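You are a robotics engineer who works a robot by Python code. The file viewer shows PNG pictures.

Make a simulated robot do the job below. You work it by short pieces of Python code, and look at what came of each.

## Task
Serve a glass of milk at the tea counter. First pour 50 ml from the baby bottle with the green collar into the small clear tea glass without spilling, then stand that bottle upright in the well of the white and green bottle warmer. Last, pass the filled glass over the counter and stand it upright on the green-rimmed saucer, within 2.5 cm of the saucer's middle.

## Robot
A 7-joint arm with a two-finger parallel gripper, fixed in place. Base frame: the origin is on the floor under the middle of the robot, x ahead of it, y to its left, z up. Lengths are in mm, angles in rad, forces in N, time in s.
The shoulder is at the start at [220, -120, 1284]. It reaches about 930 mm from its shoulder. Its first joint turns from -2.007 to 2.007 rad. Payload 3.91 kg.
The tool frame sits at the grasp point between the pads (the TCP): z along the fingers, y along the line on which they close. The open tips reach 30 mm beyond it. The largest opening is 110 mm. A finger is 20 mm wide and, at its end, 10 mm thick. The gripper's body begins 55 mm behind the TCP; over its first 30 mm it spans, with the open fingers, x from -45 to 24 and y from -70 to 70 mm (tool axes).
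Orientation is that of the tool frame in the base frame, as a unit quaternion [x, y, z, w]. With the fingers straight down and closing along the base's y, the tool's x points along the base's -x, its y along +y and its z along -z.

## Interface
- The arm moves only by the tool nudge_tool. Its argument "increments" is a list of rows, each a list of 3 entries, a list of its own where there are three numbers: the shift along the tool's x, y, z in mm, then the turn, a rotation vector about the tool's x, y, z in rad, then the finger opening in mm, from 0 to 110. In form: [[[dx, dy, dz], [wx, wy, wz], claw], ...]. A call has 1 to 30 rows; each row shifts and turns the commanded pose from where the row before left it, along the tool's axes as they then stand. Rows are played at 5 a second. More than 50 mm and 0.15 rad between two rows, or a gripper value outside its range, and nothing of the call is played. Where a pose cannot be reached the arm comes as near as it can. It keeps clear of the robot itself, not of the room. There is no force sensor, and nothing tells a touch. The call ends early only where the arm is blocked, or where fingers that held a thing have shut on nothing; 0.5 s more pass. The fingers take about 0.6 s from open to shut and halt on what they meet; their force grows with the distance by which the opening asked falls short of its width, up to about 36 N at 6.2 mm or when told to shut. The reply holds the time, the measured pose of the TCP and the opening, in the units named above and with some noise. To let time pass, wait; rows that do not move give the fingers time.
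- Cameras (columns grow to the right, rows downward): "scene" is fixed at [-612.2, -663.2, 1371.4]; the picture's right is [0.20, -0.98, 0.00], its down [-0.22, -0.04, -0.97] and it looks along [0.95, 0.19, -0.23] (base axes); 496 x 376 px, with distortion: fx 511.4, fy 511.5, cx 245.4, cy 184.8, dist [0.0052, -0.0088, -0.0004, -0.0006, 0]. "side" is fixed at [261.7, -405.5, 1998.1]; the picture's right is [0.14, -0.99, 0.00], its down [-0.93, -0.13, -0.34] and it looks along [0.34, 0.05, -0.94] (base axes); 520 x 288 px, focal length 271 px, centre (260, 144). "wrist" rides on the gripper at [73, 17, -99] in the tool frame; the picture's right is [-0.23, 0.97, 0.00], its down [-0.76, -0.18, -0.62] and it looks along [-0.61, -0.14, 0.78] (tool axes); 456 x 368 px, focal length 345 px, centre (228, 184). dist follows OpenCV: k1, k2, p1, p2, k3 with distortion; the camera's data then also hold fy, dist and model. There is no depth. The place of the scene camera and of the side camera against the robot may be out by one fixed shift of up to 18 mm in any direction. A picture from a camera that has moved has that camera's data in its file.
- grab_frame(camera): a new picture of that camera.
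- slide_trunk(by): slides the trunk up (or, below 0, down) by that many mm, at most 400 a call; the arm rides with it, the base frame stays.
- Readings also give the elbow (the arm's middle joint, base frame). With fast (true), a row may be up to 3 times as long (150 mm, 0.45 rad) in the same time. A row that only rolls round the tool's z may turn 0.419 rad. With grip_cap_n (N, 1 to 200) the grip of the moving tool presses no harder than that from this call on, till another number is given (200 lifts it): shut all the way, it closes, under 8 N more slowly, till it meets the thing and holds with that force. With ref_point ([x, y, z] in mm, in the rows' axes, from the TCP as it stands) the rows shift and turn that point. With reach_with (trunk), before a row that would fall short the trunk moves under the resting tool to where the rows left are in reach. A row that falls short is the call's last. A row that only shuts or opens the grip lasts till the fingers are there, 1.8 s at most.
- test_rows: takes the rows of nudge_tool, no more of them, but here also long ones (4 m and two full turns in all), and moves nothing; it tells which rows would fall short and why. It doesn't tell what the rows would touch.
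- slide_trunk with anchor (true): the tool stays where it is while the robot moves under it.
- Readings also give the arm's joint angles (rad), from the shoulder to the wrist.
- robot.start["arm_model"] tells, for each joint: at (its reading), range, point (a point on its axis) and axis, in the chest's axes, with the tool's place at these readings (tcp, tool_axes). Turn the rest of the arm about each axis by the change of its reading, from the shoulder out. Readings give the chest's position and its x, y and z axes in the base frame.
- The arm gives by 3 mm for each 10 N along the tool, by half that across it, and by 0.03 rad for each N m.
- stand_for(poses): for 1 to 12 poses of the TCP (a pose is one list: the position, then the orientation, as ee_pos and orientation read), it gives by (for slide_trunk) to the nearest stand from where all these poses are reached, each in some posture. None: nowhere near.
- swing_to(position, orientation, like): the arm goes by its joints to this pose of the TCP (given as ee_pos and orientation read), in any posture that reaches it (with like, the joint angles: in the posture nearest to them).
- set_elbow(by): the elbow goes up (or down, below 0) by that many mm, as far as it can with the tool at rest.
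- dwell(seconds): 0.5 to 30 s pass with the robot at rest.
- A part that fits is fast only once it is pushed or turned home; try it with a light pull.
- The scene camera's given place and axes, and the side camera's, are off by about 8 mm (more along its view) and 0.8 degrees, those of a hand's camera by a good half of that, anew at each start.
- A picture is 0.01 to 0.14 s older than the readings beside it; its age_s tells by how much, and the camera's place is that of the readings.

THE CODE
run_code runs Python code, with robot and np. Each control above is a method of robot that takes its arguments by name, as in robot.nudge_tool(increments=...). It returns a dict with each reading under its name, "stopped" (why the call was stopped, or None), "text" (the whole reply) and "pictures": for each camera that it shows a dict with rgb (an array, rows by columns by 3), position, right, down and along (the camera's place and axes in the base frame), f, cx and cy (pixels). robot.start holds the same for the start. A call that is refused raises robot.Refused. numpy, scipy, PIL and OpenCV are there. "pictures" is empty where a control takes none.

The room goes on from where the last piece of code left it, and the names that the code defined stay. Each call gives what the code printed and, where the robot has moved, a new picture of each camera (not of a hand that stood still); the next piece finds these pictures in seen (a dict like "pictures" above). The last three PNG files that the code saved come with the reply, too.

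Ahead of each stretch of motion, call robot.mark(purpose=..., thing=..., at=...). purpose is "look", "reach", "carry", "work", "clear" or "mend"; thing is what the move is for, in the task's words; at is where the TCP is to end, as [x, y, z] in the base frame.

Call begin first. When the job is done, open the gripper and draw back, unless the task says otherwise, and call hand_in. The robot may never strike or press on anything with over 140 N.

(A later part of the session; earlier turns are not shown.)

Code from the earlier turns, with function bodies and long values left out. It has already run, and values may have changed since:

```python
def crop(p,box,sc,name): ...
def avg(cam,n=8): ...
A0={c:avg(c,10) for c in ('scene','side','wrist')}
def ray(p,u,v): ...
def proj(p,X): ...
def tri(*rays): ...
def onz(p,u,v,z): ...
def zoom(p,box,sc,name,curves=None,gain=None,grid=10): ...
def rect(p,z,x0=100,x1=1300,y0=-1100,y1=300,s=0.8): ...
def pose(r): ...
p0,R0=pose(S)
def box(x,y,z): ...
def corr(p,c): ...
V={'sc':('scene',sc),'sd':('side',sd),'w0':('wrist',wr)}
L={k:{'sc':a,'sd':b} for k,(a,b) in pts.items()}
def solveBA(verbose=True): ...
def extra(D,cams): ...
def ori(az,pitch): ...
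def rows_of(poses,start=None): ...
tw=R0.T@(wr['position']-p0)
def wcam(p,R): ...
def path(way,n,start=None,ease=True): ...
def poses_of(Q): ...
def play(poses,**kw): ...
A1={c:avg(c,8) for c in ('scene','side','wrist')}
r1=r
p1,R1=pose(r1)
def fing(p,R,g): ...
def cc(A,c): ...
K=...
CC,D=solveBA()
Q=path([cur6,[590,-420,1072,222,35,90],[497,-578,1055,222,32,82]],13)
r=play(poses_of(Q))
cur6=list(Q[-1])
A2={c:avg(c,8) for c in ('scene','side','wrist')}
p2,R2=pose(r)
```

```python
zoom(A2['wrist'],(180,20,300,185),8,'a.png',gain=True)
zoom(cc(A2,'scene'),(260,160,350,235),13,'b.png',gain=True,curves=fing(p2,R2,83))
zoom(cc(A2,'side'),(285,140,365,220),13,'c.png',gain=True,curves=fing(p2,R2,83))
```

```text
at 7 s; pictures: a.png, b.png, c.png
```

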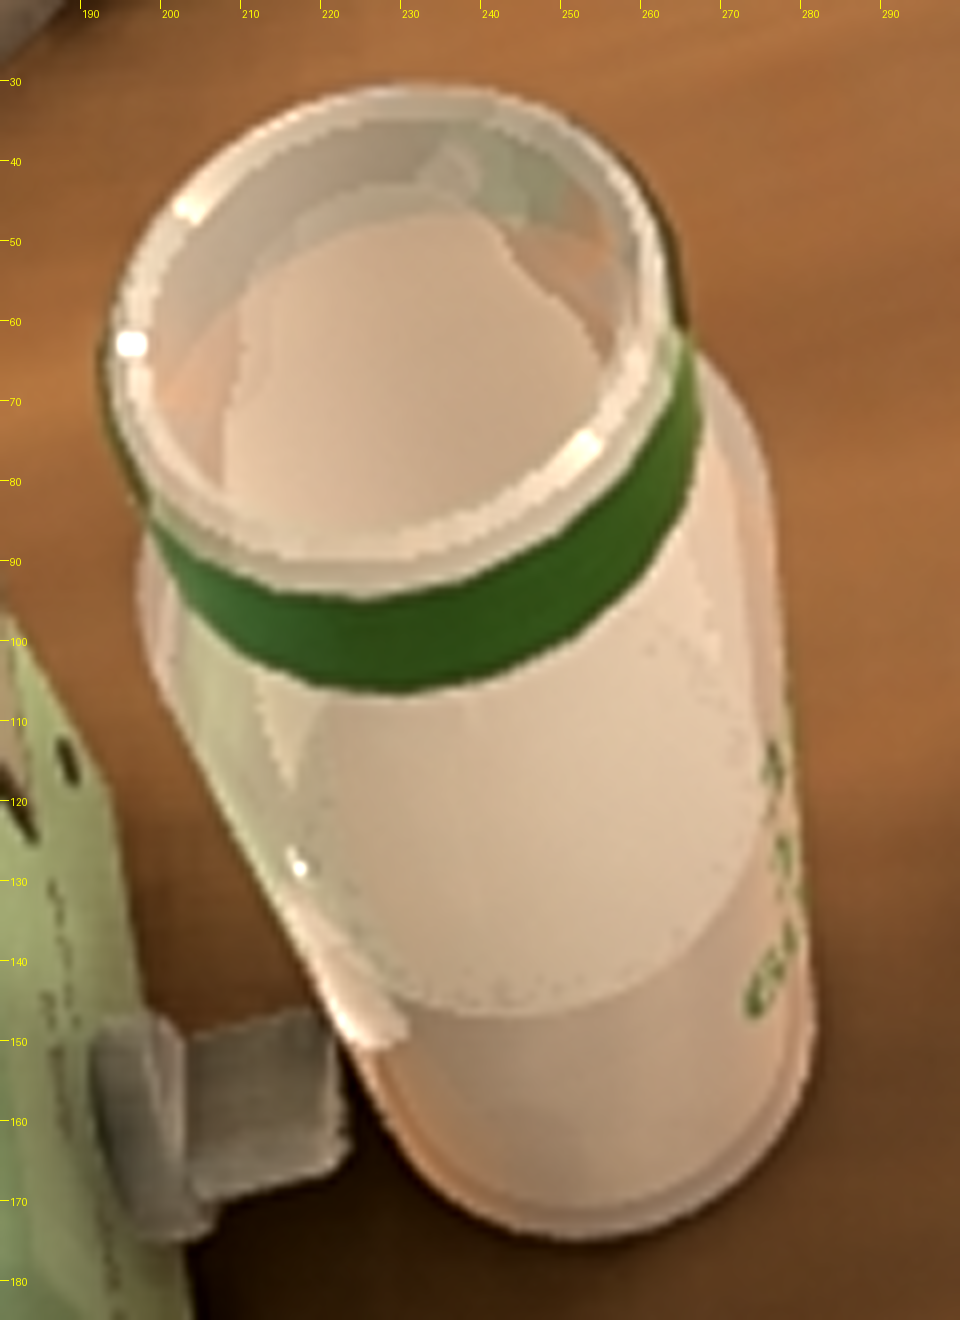

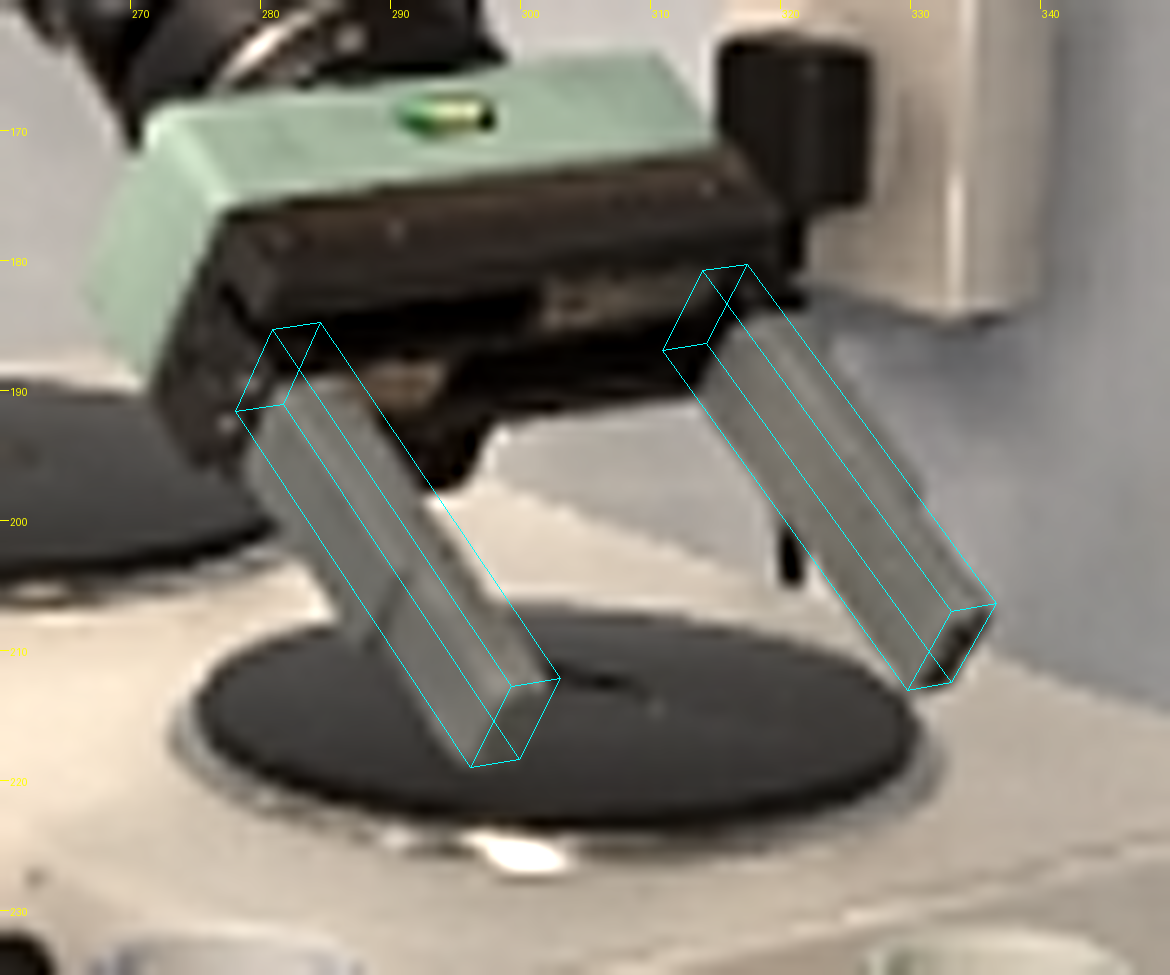

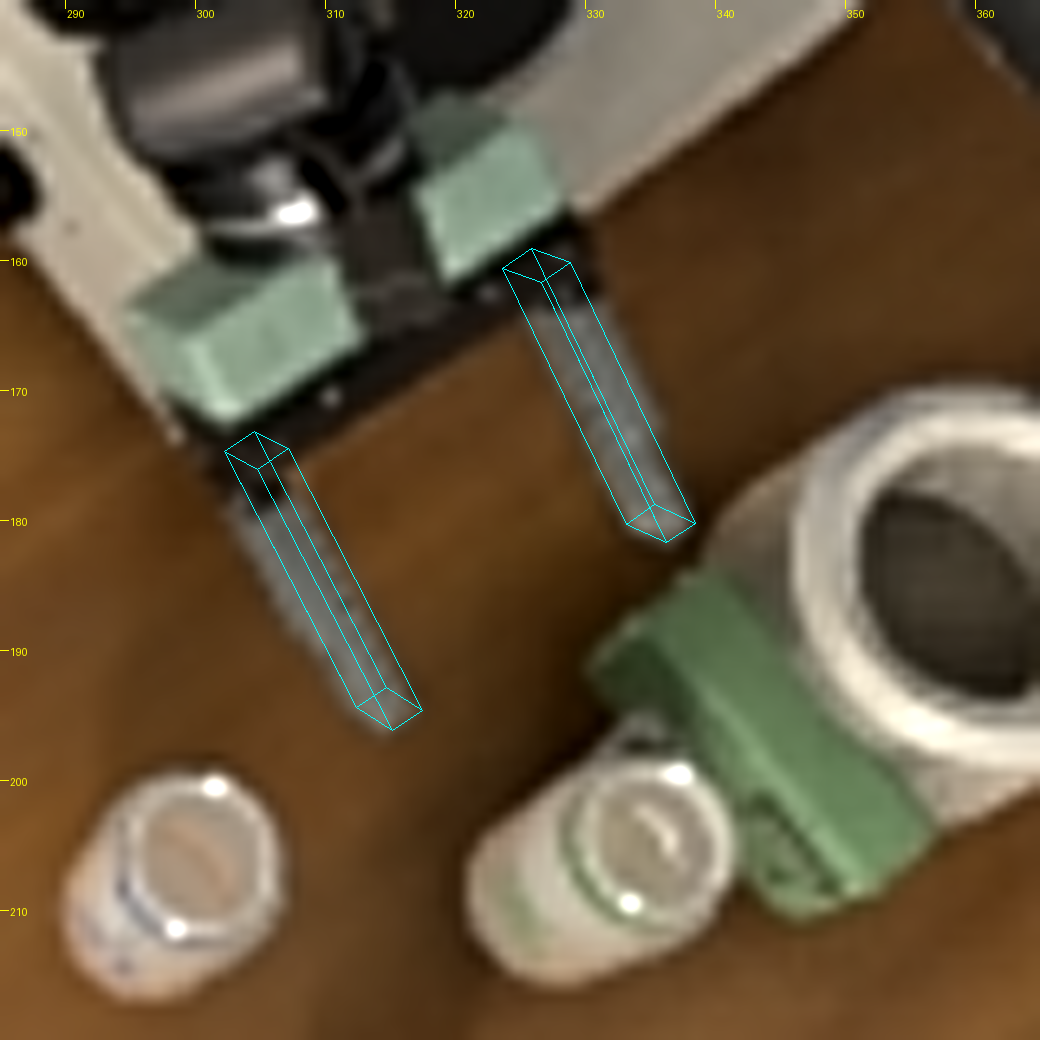

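```python
K+=[('sc',np.array([0,46.5,30])@R2.T+p2,(299.2,215.7),0.6),('sc',np.array([0,-46.5,30])@R2.T+p2,(333.0,209.6),0.6),('sd',np.array([0,46.5,30])@R2.T+p2,(314.4,194.5),0.6),('sd',np.array([0,-46.5,30])@R2.T+p2,(335.6,180.0),0.6)]
V['w2']=('wrist',A2['wrist'])
def circfit(p,uvs,z):
    X=np.array([onz(p,*uv,z)[:2] for uv in uvs])
    A=np.c_[2*X,np.ones(len(X))]; s=np.linalg.lstsq(A,(X**2).sum(1),rcond=None)[0]; rr=np.sqrt(s[2]+s[0]**2+s[1]**2)
    return np.r_[s[:2],z].round(1),round(rr,2),round(np.std(np.linalg.norm(X-s[:2],axis=1)),2)
def Z(l,x0,y0,s): return [(x0+a/s,y0+b/s) for a,b in l]
def circ(c,r,n=48,ax=(0,0,1)):
    t=np.linspace(0,2*np.pi,n+1); ax=np.array(ax,float); e1=np.cross(ax,[0.3,0.9,0.1]); e1/=np.linalg.norm(e1); e2=np.cross(ax,e1)
    return np.array(c)+r*(np.outer(np.cos(t),e1)+np.outer(np.sin(t),e2))
mouth_o=Z([(420,80),(300,104),(180,195),(120,295),(110,370),(150,470),(250,545),(350,562),(480,540),(600,455),(660,340),(665,260),(620,165),(530,100)],180,20,8)
mouth_i=Z([(420,120),(310,138),(205,215),(155,305),(155,390),(200,475),(340,533),(470,510),(580,432),(635,330),(638,260),(595,180),(520,133)],180,20,8)
base=Z([(400,1150),(450,1205),(520,1235),(590,1242),(680,1222),(760,1165),(805,1095),(817,1030)],180,20,8)
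milk=Z([(410,995),(470,1013),(540,1016),(620,995),(690,945),(745,865),(760,800),(305,740),(330,705),(300,800),(330,910)],180,20,8)
well=Z([(200,273),(130,290),(65,345),(25,415),(20,470),(50,530),(130,561),(200,540),(270,475),(302,400),(298,340),(260,287)],0,0,3)
w2=cc(A2,'wrist')
c,_,_=circfit(w2,mouth_o,1008); L['green_top']['w2']=tuple(proj(w2,c)[0])
c,_,_=circfit(w2,well,980); L['warm_top']['w2']=tuple(proj(w2,c)[0])
L['led']={'sc':(363.1,279.2),'w2':(188.5,115.3)}
CC,D=solveBA()
w2=cc(A2,'wrist'); w1=cc(A1,'wrist')
zt=D['green_top'][2]
print('mouth',circfit(w2,mouth_o,zt),circfit(w2,mouth_i,zt))
for z in (876,880,884,888): print('base',circfit(w2,base,z))
for z in (930,935,940,945): print('milk',circfit(w2,milk,z))
print('well',circfit(w2,well,D['warm_top'][2]))
```

```text
cost 15.482896818824122 shift [-2.3  2.6 -6. ]
[[-3.8  9.1  0.1]
 [-3.3  3.8  3.3]
 [-5.6 -2.6 -4.3]] [[-0.39 -0.21 -0.36]
 [ 0.03 -0.52 -0.52]
 [-0.15  0.05 -0.31]]
green_top [ 428.9 -644.7 1008.5] {'sc': [0.2, -0.1], 'sd': [0.3, -0.0], 'w2': [0.5, 0.3]}
blue_top [ 406.1 -520.9 1007.1] {'sc': [-0.0, 0.0], 'sd': [0.0, -0.0]}
pink_top [ 334.5 -591.8 1008.8] {'sc': [0.0, -0.0], 'sd': [-0.0, 0.0]}
warm_top [ 525.3 -740.9  979.9] {'sc': [-0.0, 0.1], 'sd': [-0.1, -0.2], 'w2': [-0.2, -0.3]}
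saucer [954.1  10.5 891.1] {'sc': [0.0, 0.0], 'sd': [-0.1, 0.0]}
corner [975.  162.9 876.6] {'sc': [0.1, -0.2], 'sd': [-0.1, 0.1]}
glassbase [ 674.9 -266.8  883.9] {'sc': [0.1, -0.0], 'sd': [0.3, 0.5], 'w0': [0.2, 0.7], 'w1': [0.2, -0.3]}
glassrim [ 674.6 -267.3  957.2] {'sc': [-0.2, 0.4], 'sd': [-0.8, -0.3], 'w0': [-0.3, 0.6], 'w1': [-0.3, 0.0]}
plate1 [ 883.7 -383.4  960.4] {'sc': [-0.1, -0.0], 'sd': [0.1, 0.0]}
plate2 [ 721.  -546.3  960.5] {'sc': [-0.2, 0.1], 'sd': [0.2, -0.0]}
steriknob [ 277.1 -846.4 1107.4] {'sc': [0.0, -0.0], 'sd': [-0.0, -0.0]}
ring [ 186.9 -740.3  889. ] {'sc': [0.1, -0.0], 'sd': [-0.1, 0.0]}
backcorner [1317.6 -178.9  876.3] {'sc': [-0.1, -0.1], 'sd': [0.1, 0.0]}
stoveBR [ 725.3 -712.8  954.3] {'sc': [0.0, -0.0], 'sd': [-0.1, 0.0]}
stoveFL [ 877.2 -211.   948.7] {'sc': [0.0, -0.0], 'sd': [-0.0, 0.0]}
hA [780.5 -45.7 779.9] {'sc': [0.0, -0.0], 'w0': [0.1, -0.1]}
hB [842.7  19.  781.8] {'sc': [-0.2, -0.0], 'w0': [-0.9, -1.2], 'sd': [0.0, -0.8]}
d1 [ 671.3 -155.6  688.8] {'sc': [-0.1, 0.1], 'w0': [-0.2, 0.3]}
d2 [ 649.9 -178.1  685.9] {'sc': [-0.0, 0.1], 'w0': [-0.0, 0.3]}
d0 [955.4 128.3 685.7] {'sc': [-0.0, -0.1], 'w0': [-0.2, -0.0]}
dh [ 696.5 -124.8  434.7] {'sc': [0.1, -0.1], 'w0': [0.5, -0.7]}
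stain [842.3 -31.7 877.6] {'sc': [0.5, 0.2], 'sd': [-0.3, 0.7], 'w0': [1.4, 0.8]}
logo [ 706.1 -366.3  920.4] {'sc': [-0.1, 0.0], 'sd': [0.2, -0.1], 'w1': [0.1, -0.0]}
led [ 441.1 -704.6  908.9] {'sc': [0.2, -0.1], 'w2': [0.5, 0.2]}
sd [0.5 0.1]
w0 [-0.8  0. ]
w0 [-1.3 -0.9]
w0 [-0.4  0. ]
w0 [ 0.2 -0.6]
sc [ 0.1 -0.2]
sc [-0.3 -0.1]
sd [ 0.2 -0.1]
sd [-0.3 -0.2]
sc [-0.1 -0. ]
sc [-0.3  0.2]
sd [0.2 0. ]
sd [-0.1  0.3]
mouth (array([ 428.9, -645.2, 1008.5]), np.float64(21.12), np.float64(0.21)) (array([ 429. , -644.6, 1008.5]), np.float64(18.4), np.float64(0.19))
base (array([ 428.7, -646.2,  876. ]), np.float64(26.79), np.float64(0.1))
base (array([ 429.9, -644.8,  880. ]), np.float64(26.44), np.float64(0.1))
base (array([ 431.2, -643.4,  884. ]), np.float64(26.08), np.float64(0.1))
base (array([ 432.4, -642. ,  888. ]), np.float64(25.72), np.float64(0.09))
milk (array([ 427.2, -647.1,  930. ]), np.float64(23.91), np.float64(0.48))
milk (array([ 429.1, -645. ,  935. ]), np.float64(23.42), np.float64(0.47))
milk (array([ 431. , -642.8,  940. ]), np.float64(22.94), np.float64(0.46))
milk (array([ 432.9, -640.7,  945. ]), np.float64(22.45), np.float64(0.45))
well (array([ 525.4, -740.6,  979.9]), np.float64(37.65), np.float64(0.34))
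at 7 s; pictures: none, as the robot has not moved
```

```python
G=np.array([429.0,-645.0]); ZC=877.5
bp=[(ZC+1,26.5),(935,24.0),(980,26.5),(993,22),(1005,22),(1008.5,21.1)]
cs=[circ([*G,z],r_) for z,r_ in bp]
Wc=np.array([525.4,-740.7])
cw=[circ([*Wc,979.9],37.6),circ([*Wc,905],37.6),circ([*Wc,915],37.6)]
zoom(w2,(0,20,300,230),5,'a.png',curves=cs+cw,grid=20)
zoom(cc(A0,'scene'),(310,220,410,305),12,'b.png',curves=cs+cw[:1],gain=True)
zoom(cc(A0,'side'),(315,160,385,225),15,'c.png',curves=cs+cw,gain=True)
s0=cc(A0,'scene'); d0=cc(A0,'side')
print('box top corner',tri(ray(w2,133,84),ray(s0,378.5,257.5),ray(d0,356.3,204.3)))
print('display corner',tri(ray(w2,172,78.5),ray(s0,368,262.3)))
```

```text
box top corner (array([ 453.5, -734.4,  955.9]), [1.7, 0.5, 1.7])
display corner (array([ 433.6, -711.8,  951.3]), [0.1, 0.1])
at 7 s; pictures: a.png, b.png, c.png
```

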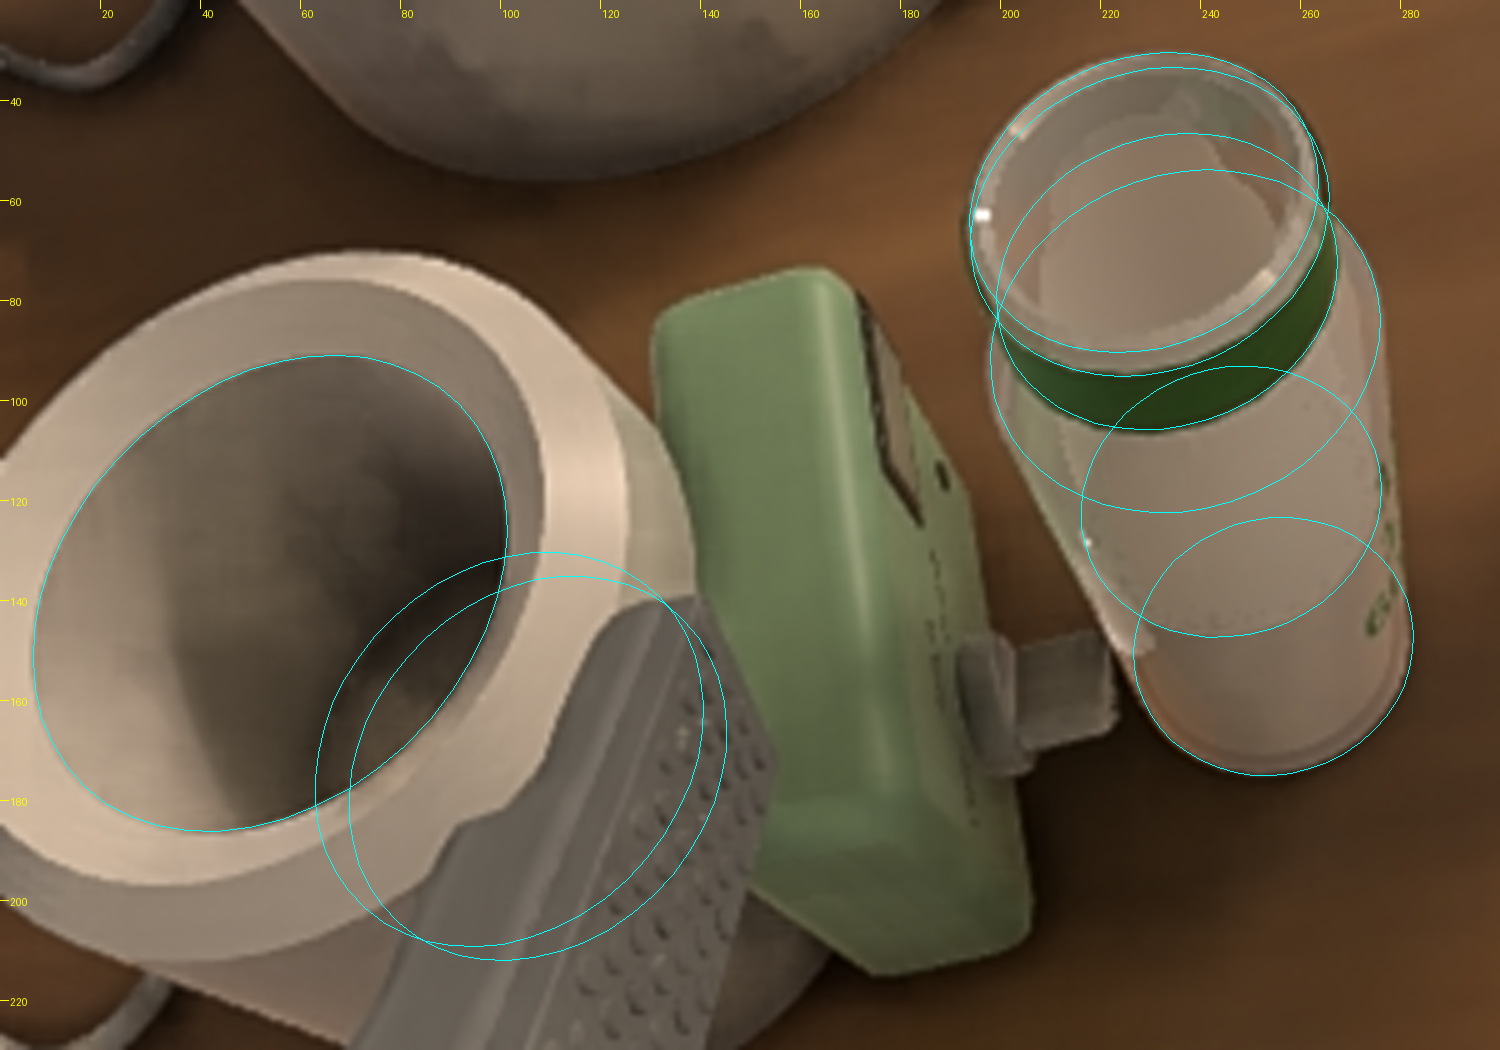

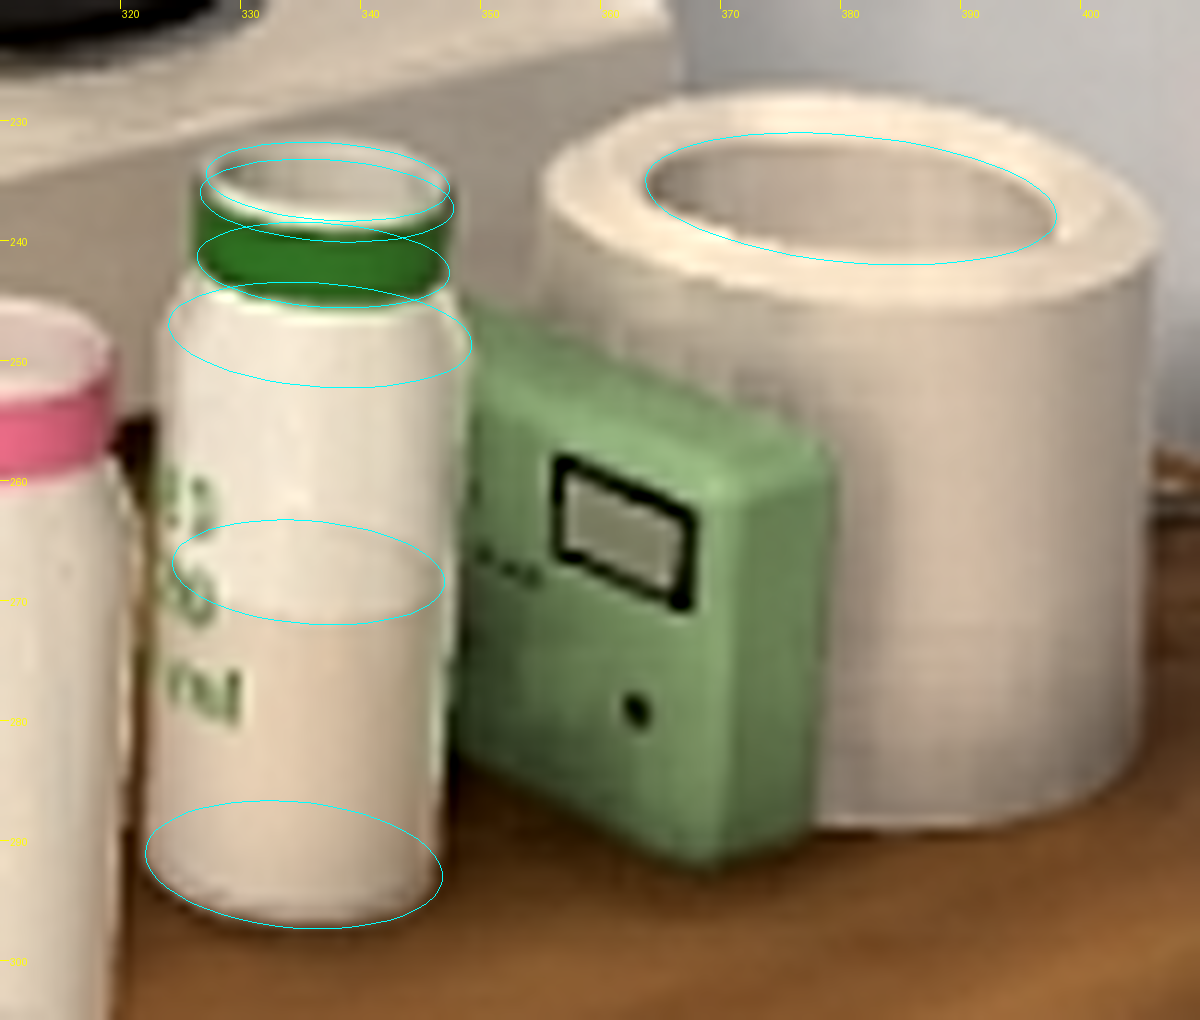

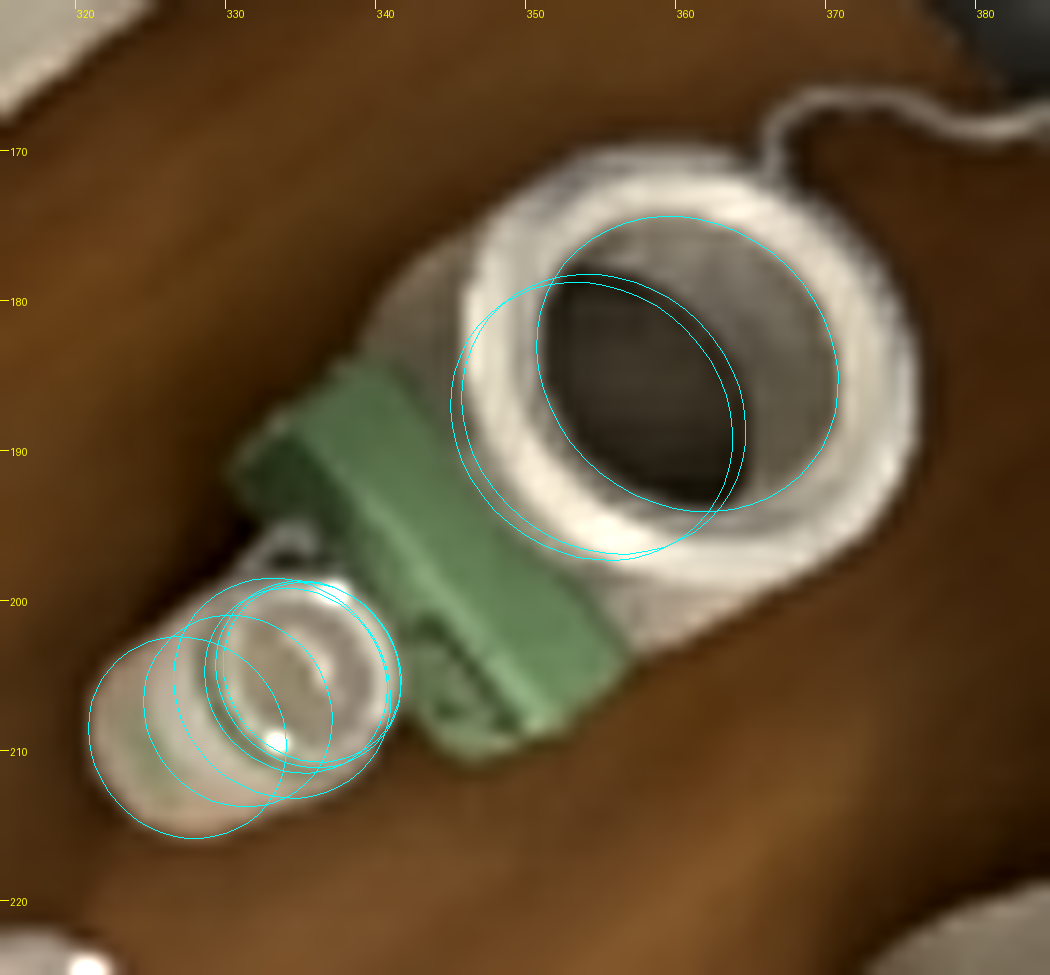

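```python
Rg=ori(222,32); pg=np.array([*G,974])-12*Rg[:,2]
robot.mark(purpose="reach",thing="baby bottle with the green collar",at=pg.round().tolist())
mid=pg-45*Rg[:,2]+[0,0,10]
Q=path([cur6,[*mid,222,32,74],[*pg,222,32,70]],7)
r=play(poses_of(Q)); cur6=list(Q[-1])
A3={c:avg(c,4) for c in ('scene','side','wrist')}; r3=r; p3,R3=pose(r)
zoom(cc(A3,'wrist'),(0,0,456,300),3,'a.png',grid=20,curves=cs+cw)
zoom(cc(A3,'scene'),(280,190,410,305),9,'b.png',gain=True,curves=fing(p3,R3,r['grip_width']))
```

```text
time_s: 8.9
ee_pos: [436.2, -637.7, 982.0]
orientation: [-0.311, 0.817, -0.173, -0.454]
grip_width: 71.7
joint angles: [0.536, 1.264, -0.464, 1.571, -0.925, 0.733, -0.625]
elbow: [531.9, -327.3, 1366.9]
joints allow a turn about the tool's z of: [5.061, -2.443]
trunk travel left (down, up): [-859.0, 131.0]
chest position: [222.0, -1.5, 1282.8]
chest axes: [[1.0, 0.0001, -0.001], [-0.0001, 1.0, 0.0011], [0.001, -0.0011, 1.0]]
err [-0.4  0.5  1.6] [-0.25  0.13  0.18]
at 9 s; pictures: scene, wrist, side, a.png, b.png
```

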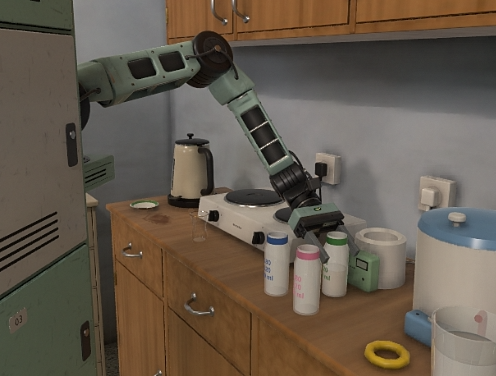

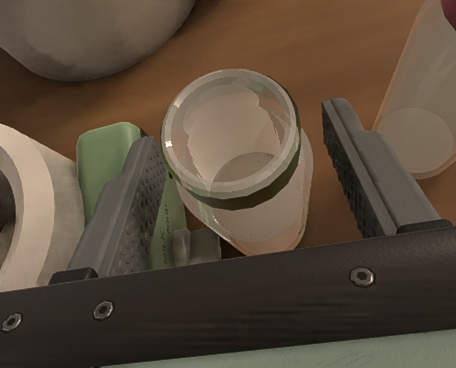

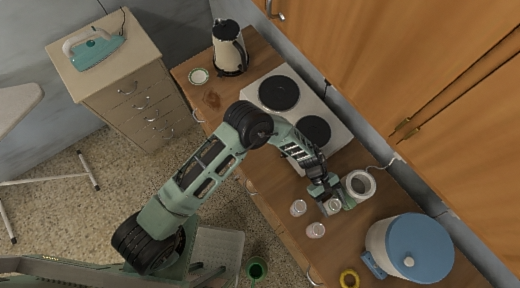

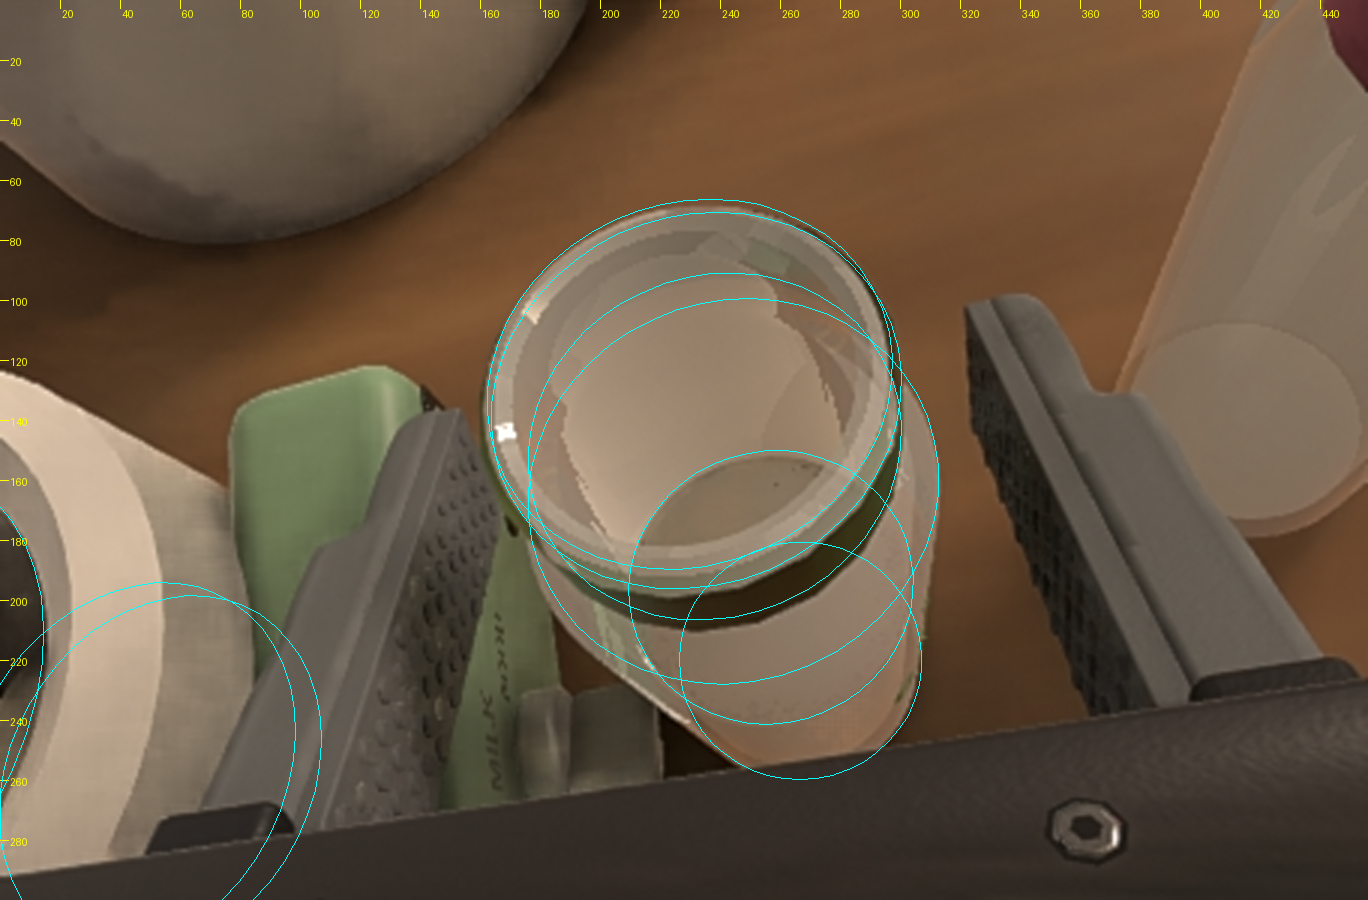

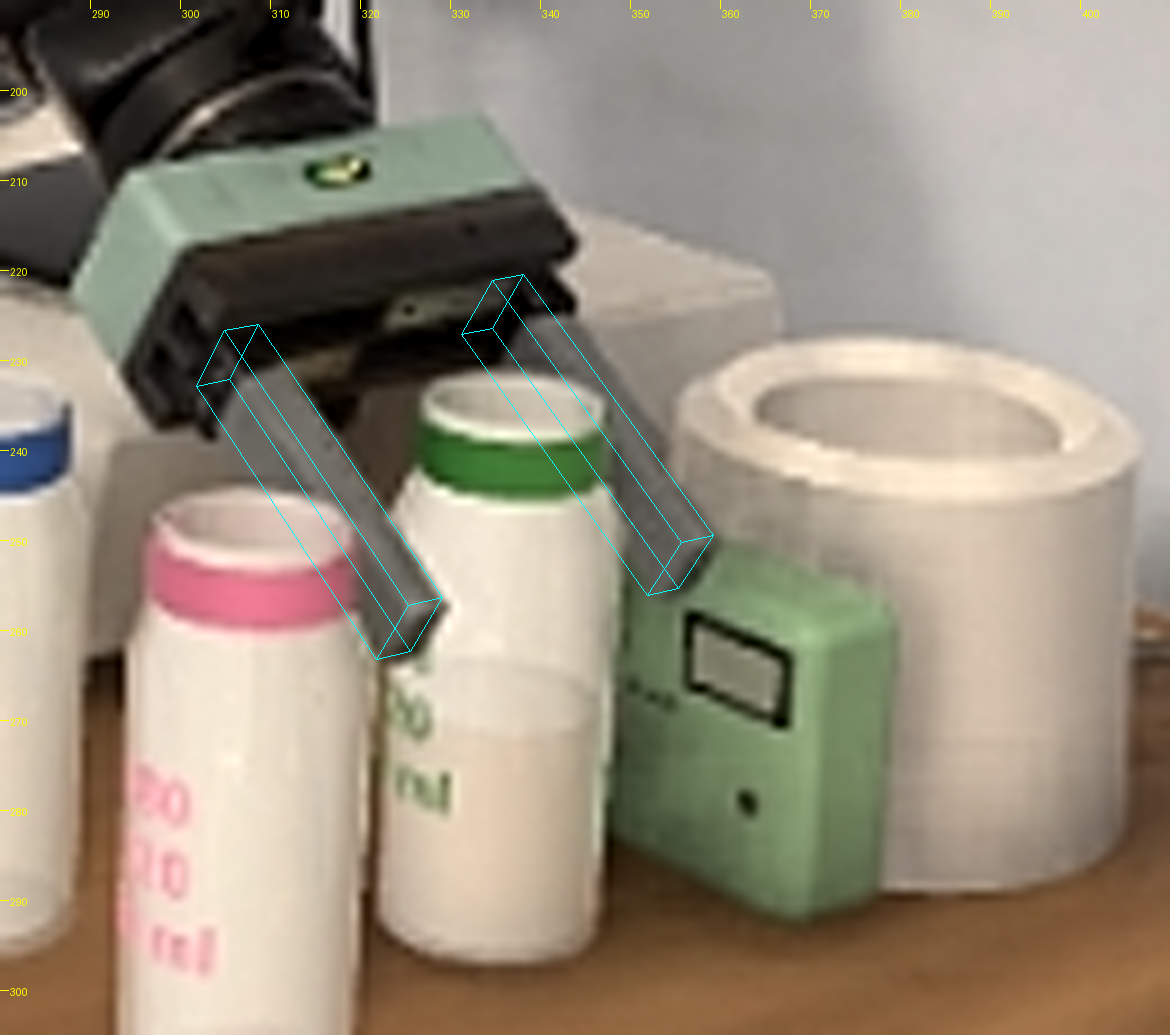

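```python
pg=pg-[0,0,1.5]
r=play([(pg,Rg,62),(pg,Rg,0)],grip_cap_n=28); cur6=[*pg,222,32,0]
A4={c:avg(c,6) for c in ('scene','side','wrist')}; r4=r; p4,R4=pose(r)
zoom(cc(A4,'wrist'),(140,50,340,270),5,'a.png',grid=20)
```

```text
time_s: 11.7
ee_pos: [437.2, -637.4, 978.5]
orientation: [-0.313, 0.816, -0.172, -0.454]
grip_width: 53.2
joint angles: [0.536, 1.264, -0.461, 1.569, -0.923, 0.733, -0.63]
elbow: [531.9, -327.3, 1366.9]
joints allow a turn about the tool's z of: [4.887, -2.443]
trunk travel left (down, up): [-859.0, 131.0]
chest position: [222.0, -1.6, 1282.8]
chest axes: [[1.0, 0.0, -0.001], [0.0, 1.0, 0.0011], [0.001, -0.0011, 1.0]]
err [ 0.6  0.8 -0.4] [-0.22  0.1  -0.1 ]
at 12 s; pictures: scene, wrist, side, a.png
```

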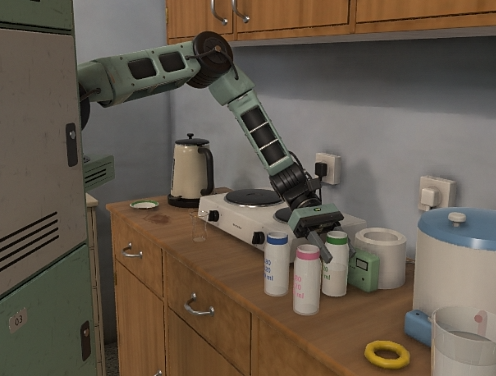

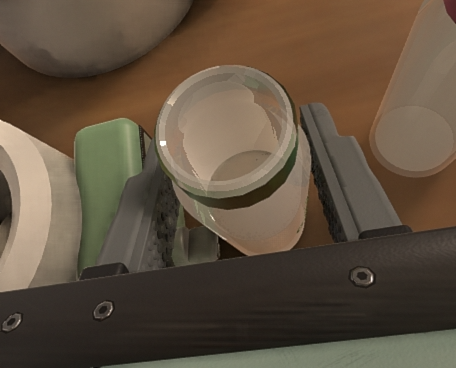

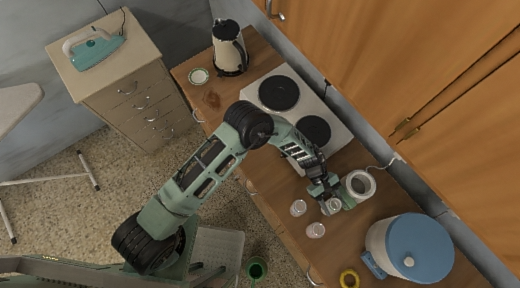

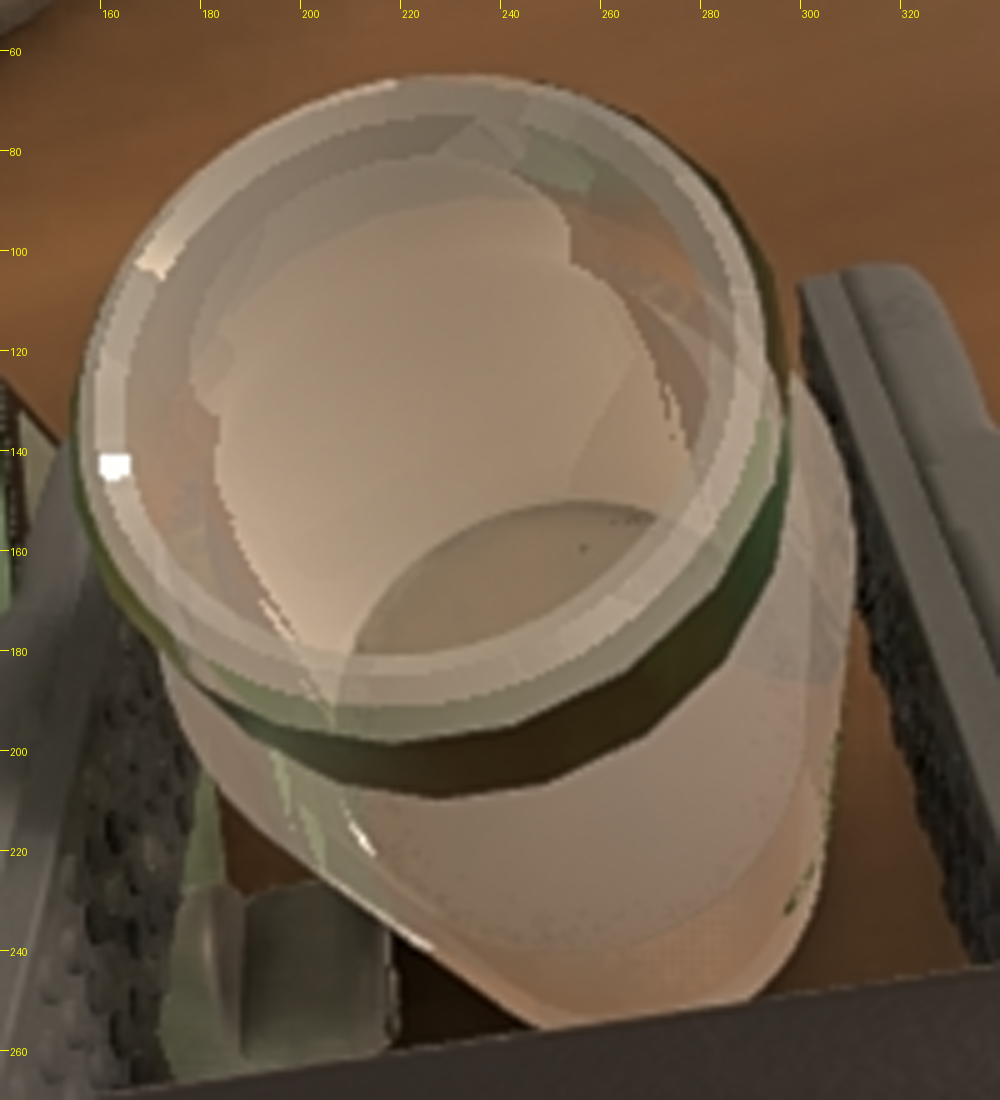

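```python
w4=cc(A4,'wrist')
mo=Z([(460,73),(330,96),(220,160),(135,255),(92,380),(120,530),(220,655),(390,706),(550,675),(680,585),(755,450),(760,310),(700,185),(580,98)],140,50,5)
mi=Z([(460,115),(340,134),(240,192),(165,280),(125,390),(150,510),(240,620),(390,660),(530,635),(650,550),(725,430),(730,310),(670,200),(570,135)],140,50,5)
for z in (1007,1008.5,1010): print(circfit(w4,mo,z),circfit(w4,mi,z))
mk=Z([(580,500),(480,525),(400,580),(350,660),(340,760),(400,880),(550,950),(680,920),(770,840),(805,740),(655,512)],140,50,5)
for z in (933,935,937): print('milk',circfit(w4,mk,z))
rim=Z([(500,152),(380,180),(280,245),(200,340),(170,410),(200,755),(300,850),(450,897),(600,868),(740,790),(825,660),(855,540),(835,400),(770,275),(650,185)],120,125,11)
for z in (955,957,959): print('rim',circfit(w1,rim,z))
gb=Z([(790,478),(700,500),(630,570),(597,660),(600,740),(625,795)],120,125,11)
print('floor',circfit(w1,gb,884))
bo=Z([(860,405),(940,460),(1000,550),(1020,640),(1000,760),(940,850),(850,910),(750,928),(660,912),(610,885)],120,125,11)
for z in (895,900,905,910): print('belly out',circfit(w1,bo,z))
wi=Z([(690,405),(760,425),(805,480),(815,560),(795,660),(740,745),(640,803),(550,785),(490,725),(460,640)],120,125,11)
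for z in (920,925,930,935): print('waist in',circfit(w1,wi,z))
Gl=np.array([674.7,-267.1])
gp=np.array([(877.5,15),(884,19),(892,21.2),(900,21.7),(910,20.8),(920,18.8),(930,17.8),(940,19),(950,22.2),(957,25)])
cg=[circ([*Gl,z],r_) for z,r_ in gp]
zoom(cc(A0,'wrist'),(0,175,70,255),14,'a.png',gain=True,curves=cg)
zoom(cc(A4,'scene'),(180,203,220,250),24,'b.png',gain=True,curves=cg)
zoom(cc(A4,'scene'),(180,203,220,250),24,'c.png',gain=True)
```

```text
(array([ 430.1, -644.7, 1007. ]), np.float64(21.32), np.float64(0.3)) (array([ 430.2, -644.5, 1007. ]), np.float64(18.76), np.float64(0.17))
(array([ 430.7, -644. , 1008.5]), np.float64(20.97), np.float64(0.3)) (array([ 430.7, -643.7, 1008.5]), np.float64(18.46), np.float64(0.17))
(array([ 431.2, -643.3, 1010. ]), np.float64(20.63), np.float64(0.29)) (array([ 431.2, -643. , 1010. ]), np.float64(18.16), np.float64(0.17))
milk (array([ 429.7, -644.6,  933. ]), np.float64(23.69), np.float64(0.13))
milk (array([ 430.1, -644.1,  935. ]), np.float64(23.4), np.float64(0.12))
milk (array([ 430.5, -643.5,  937. ]), np.float64(23.12), np.float64(0.12))
rim (array([ 674.7, -268.5,  955. ]), np.float64(25.84), np.float64(0.25))
rim (array([ 674.7, -267.7,  957. ]), np.float64(25.63), np.float64(0.25))
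rim (array([ 674.6, -266.9,  959. ]), np.float64(25.42), np.float64(0.25))
floor (array([ 674.8, -266.9,  884. ]), np.float64(17.74), np.float64(0.14))
belly out (array([ 674.6, -266.8,  895. ]), np.float64(22.78), np.float64(0.15))
belly out (array([ 674.4, -265.1,  900. ]), np.float64(22.41), np.float64(0.15))
belly out (array([ 674.2, -263.5,  905. ]), np.float64(22.03), np.float64(0.15))
belly out (array([ 674.1, -261.9,  910. ]), np.float64(21.66), np.float64(0.15))
waist in (array([ 674.8, -269.9,  920. ]), np.float64(15.45), np.float64(0.79))
waist in (array([ 674.6, -268.1,  925. ]), np.float64(15.17), np.float64(0.77))
waist in (array([ 674.4, -266.3,  930. ]), np.float64(14.9), np.float64(0.76))
waist in (array([ 674.2, -264.4,  935. ]), np.float64(14.62), np.float64(0.74))
at 12 s; pictures: a.png, b.png, c.png
```

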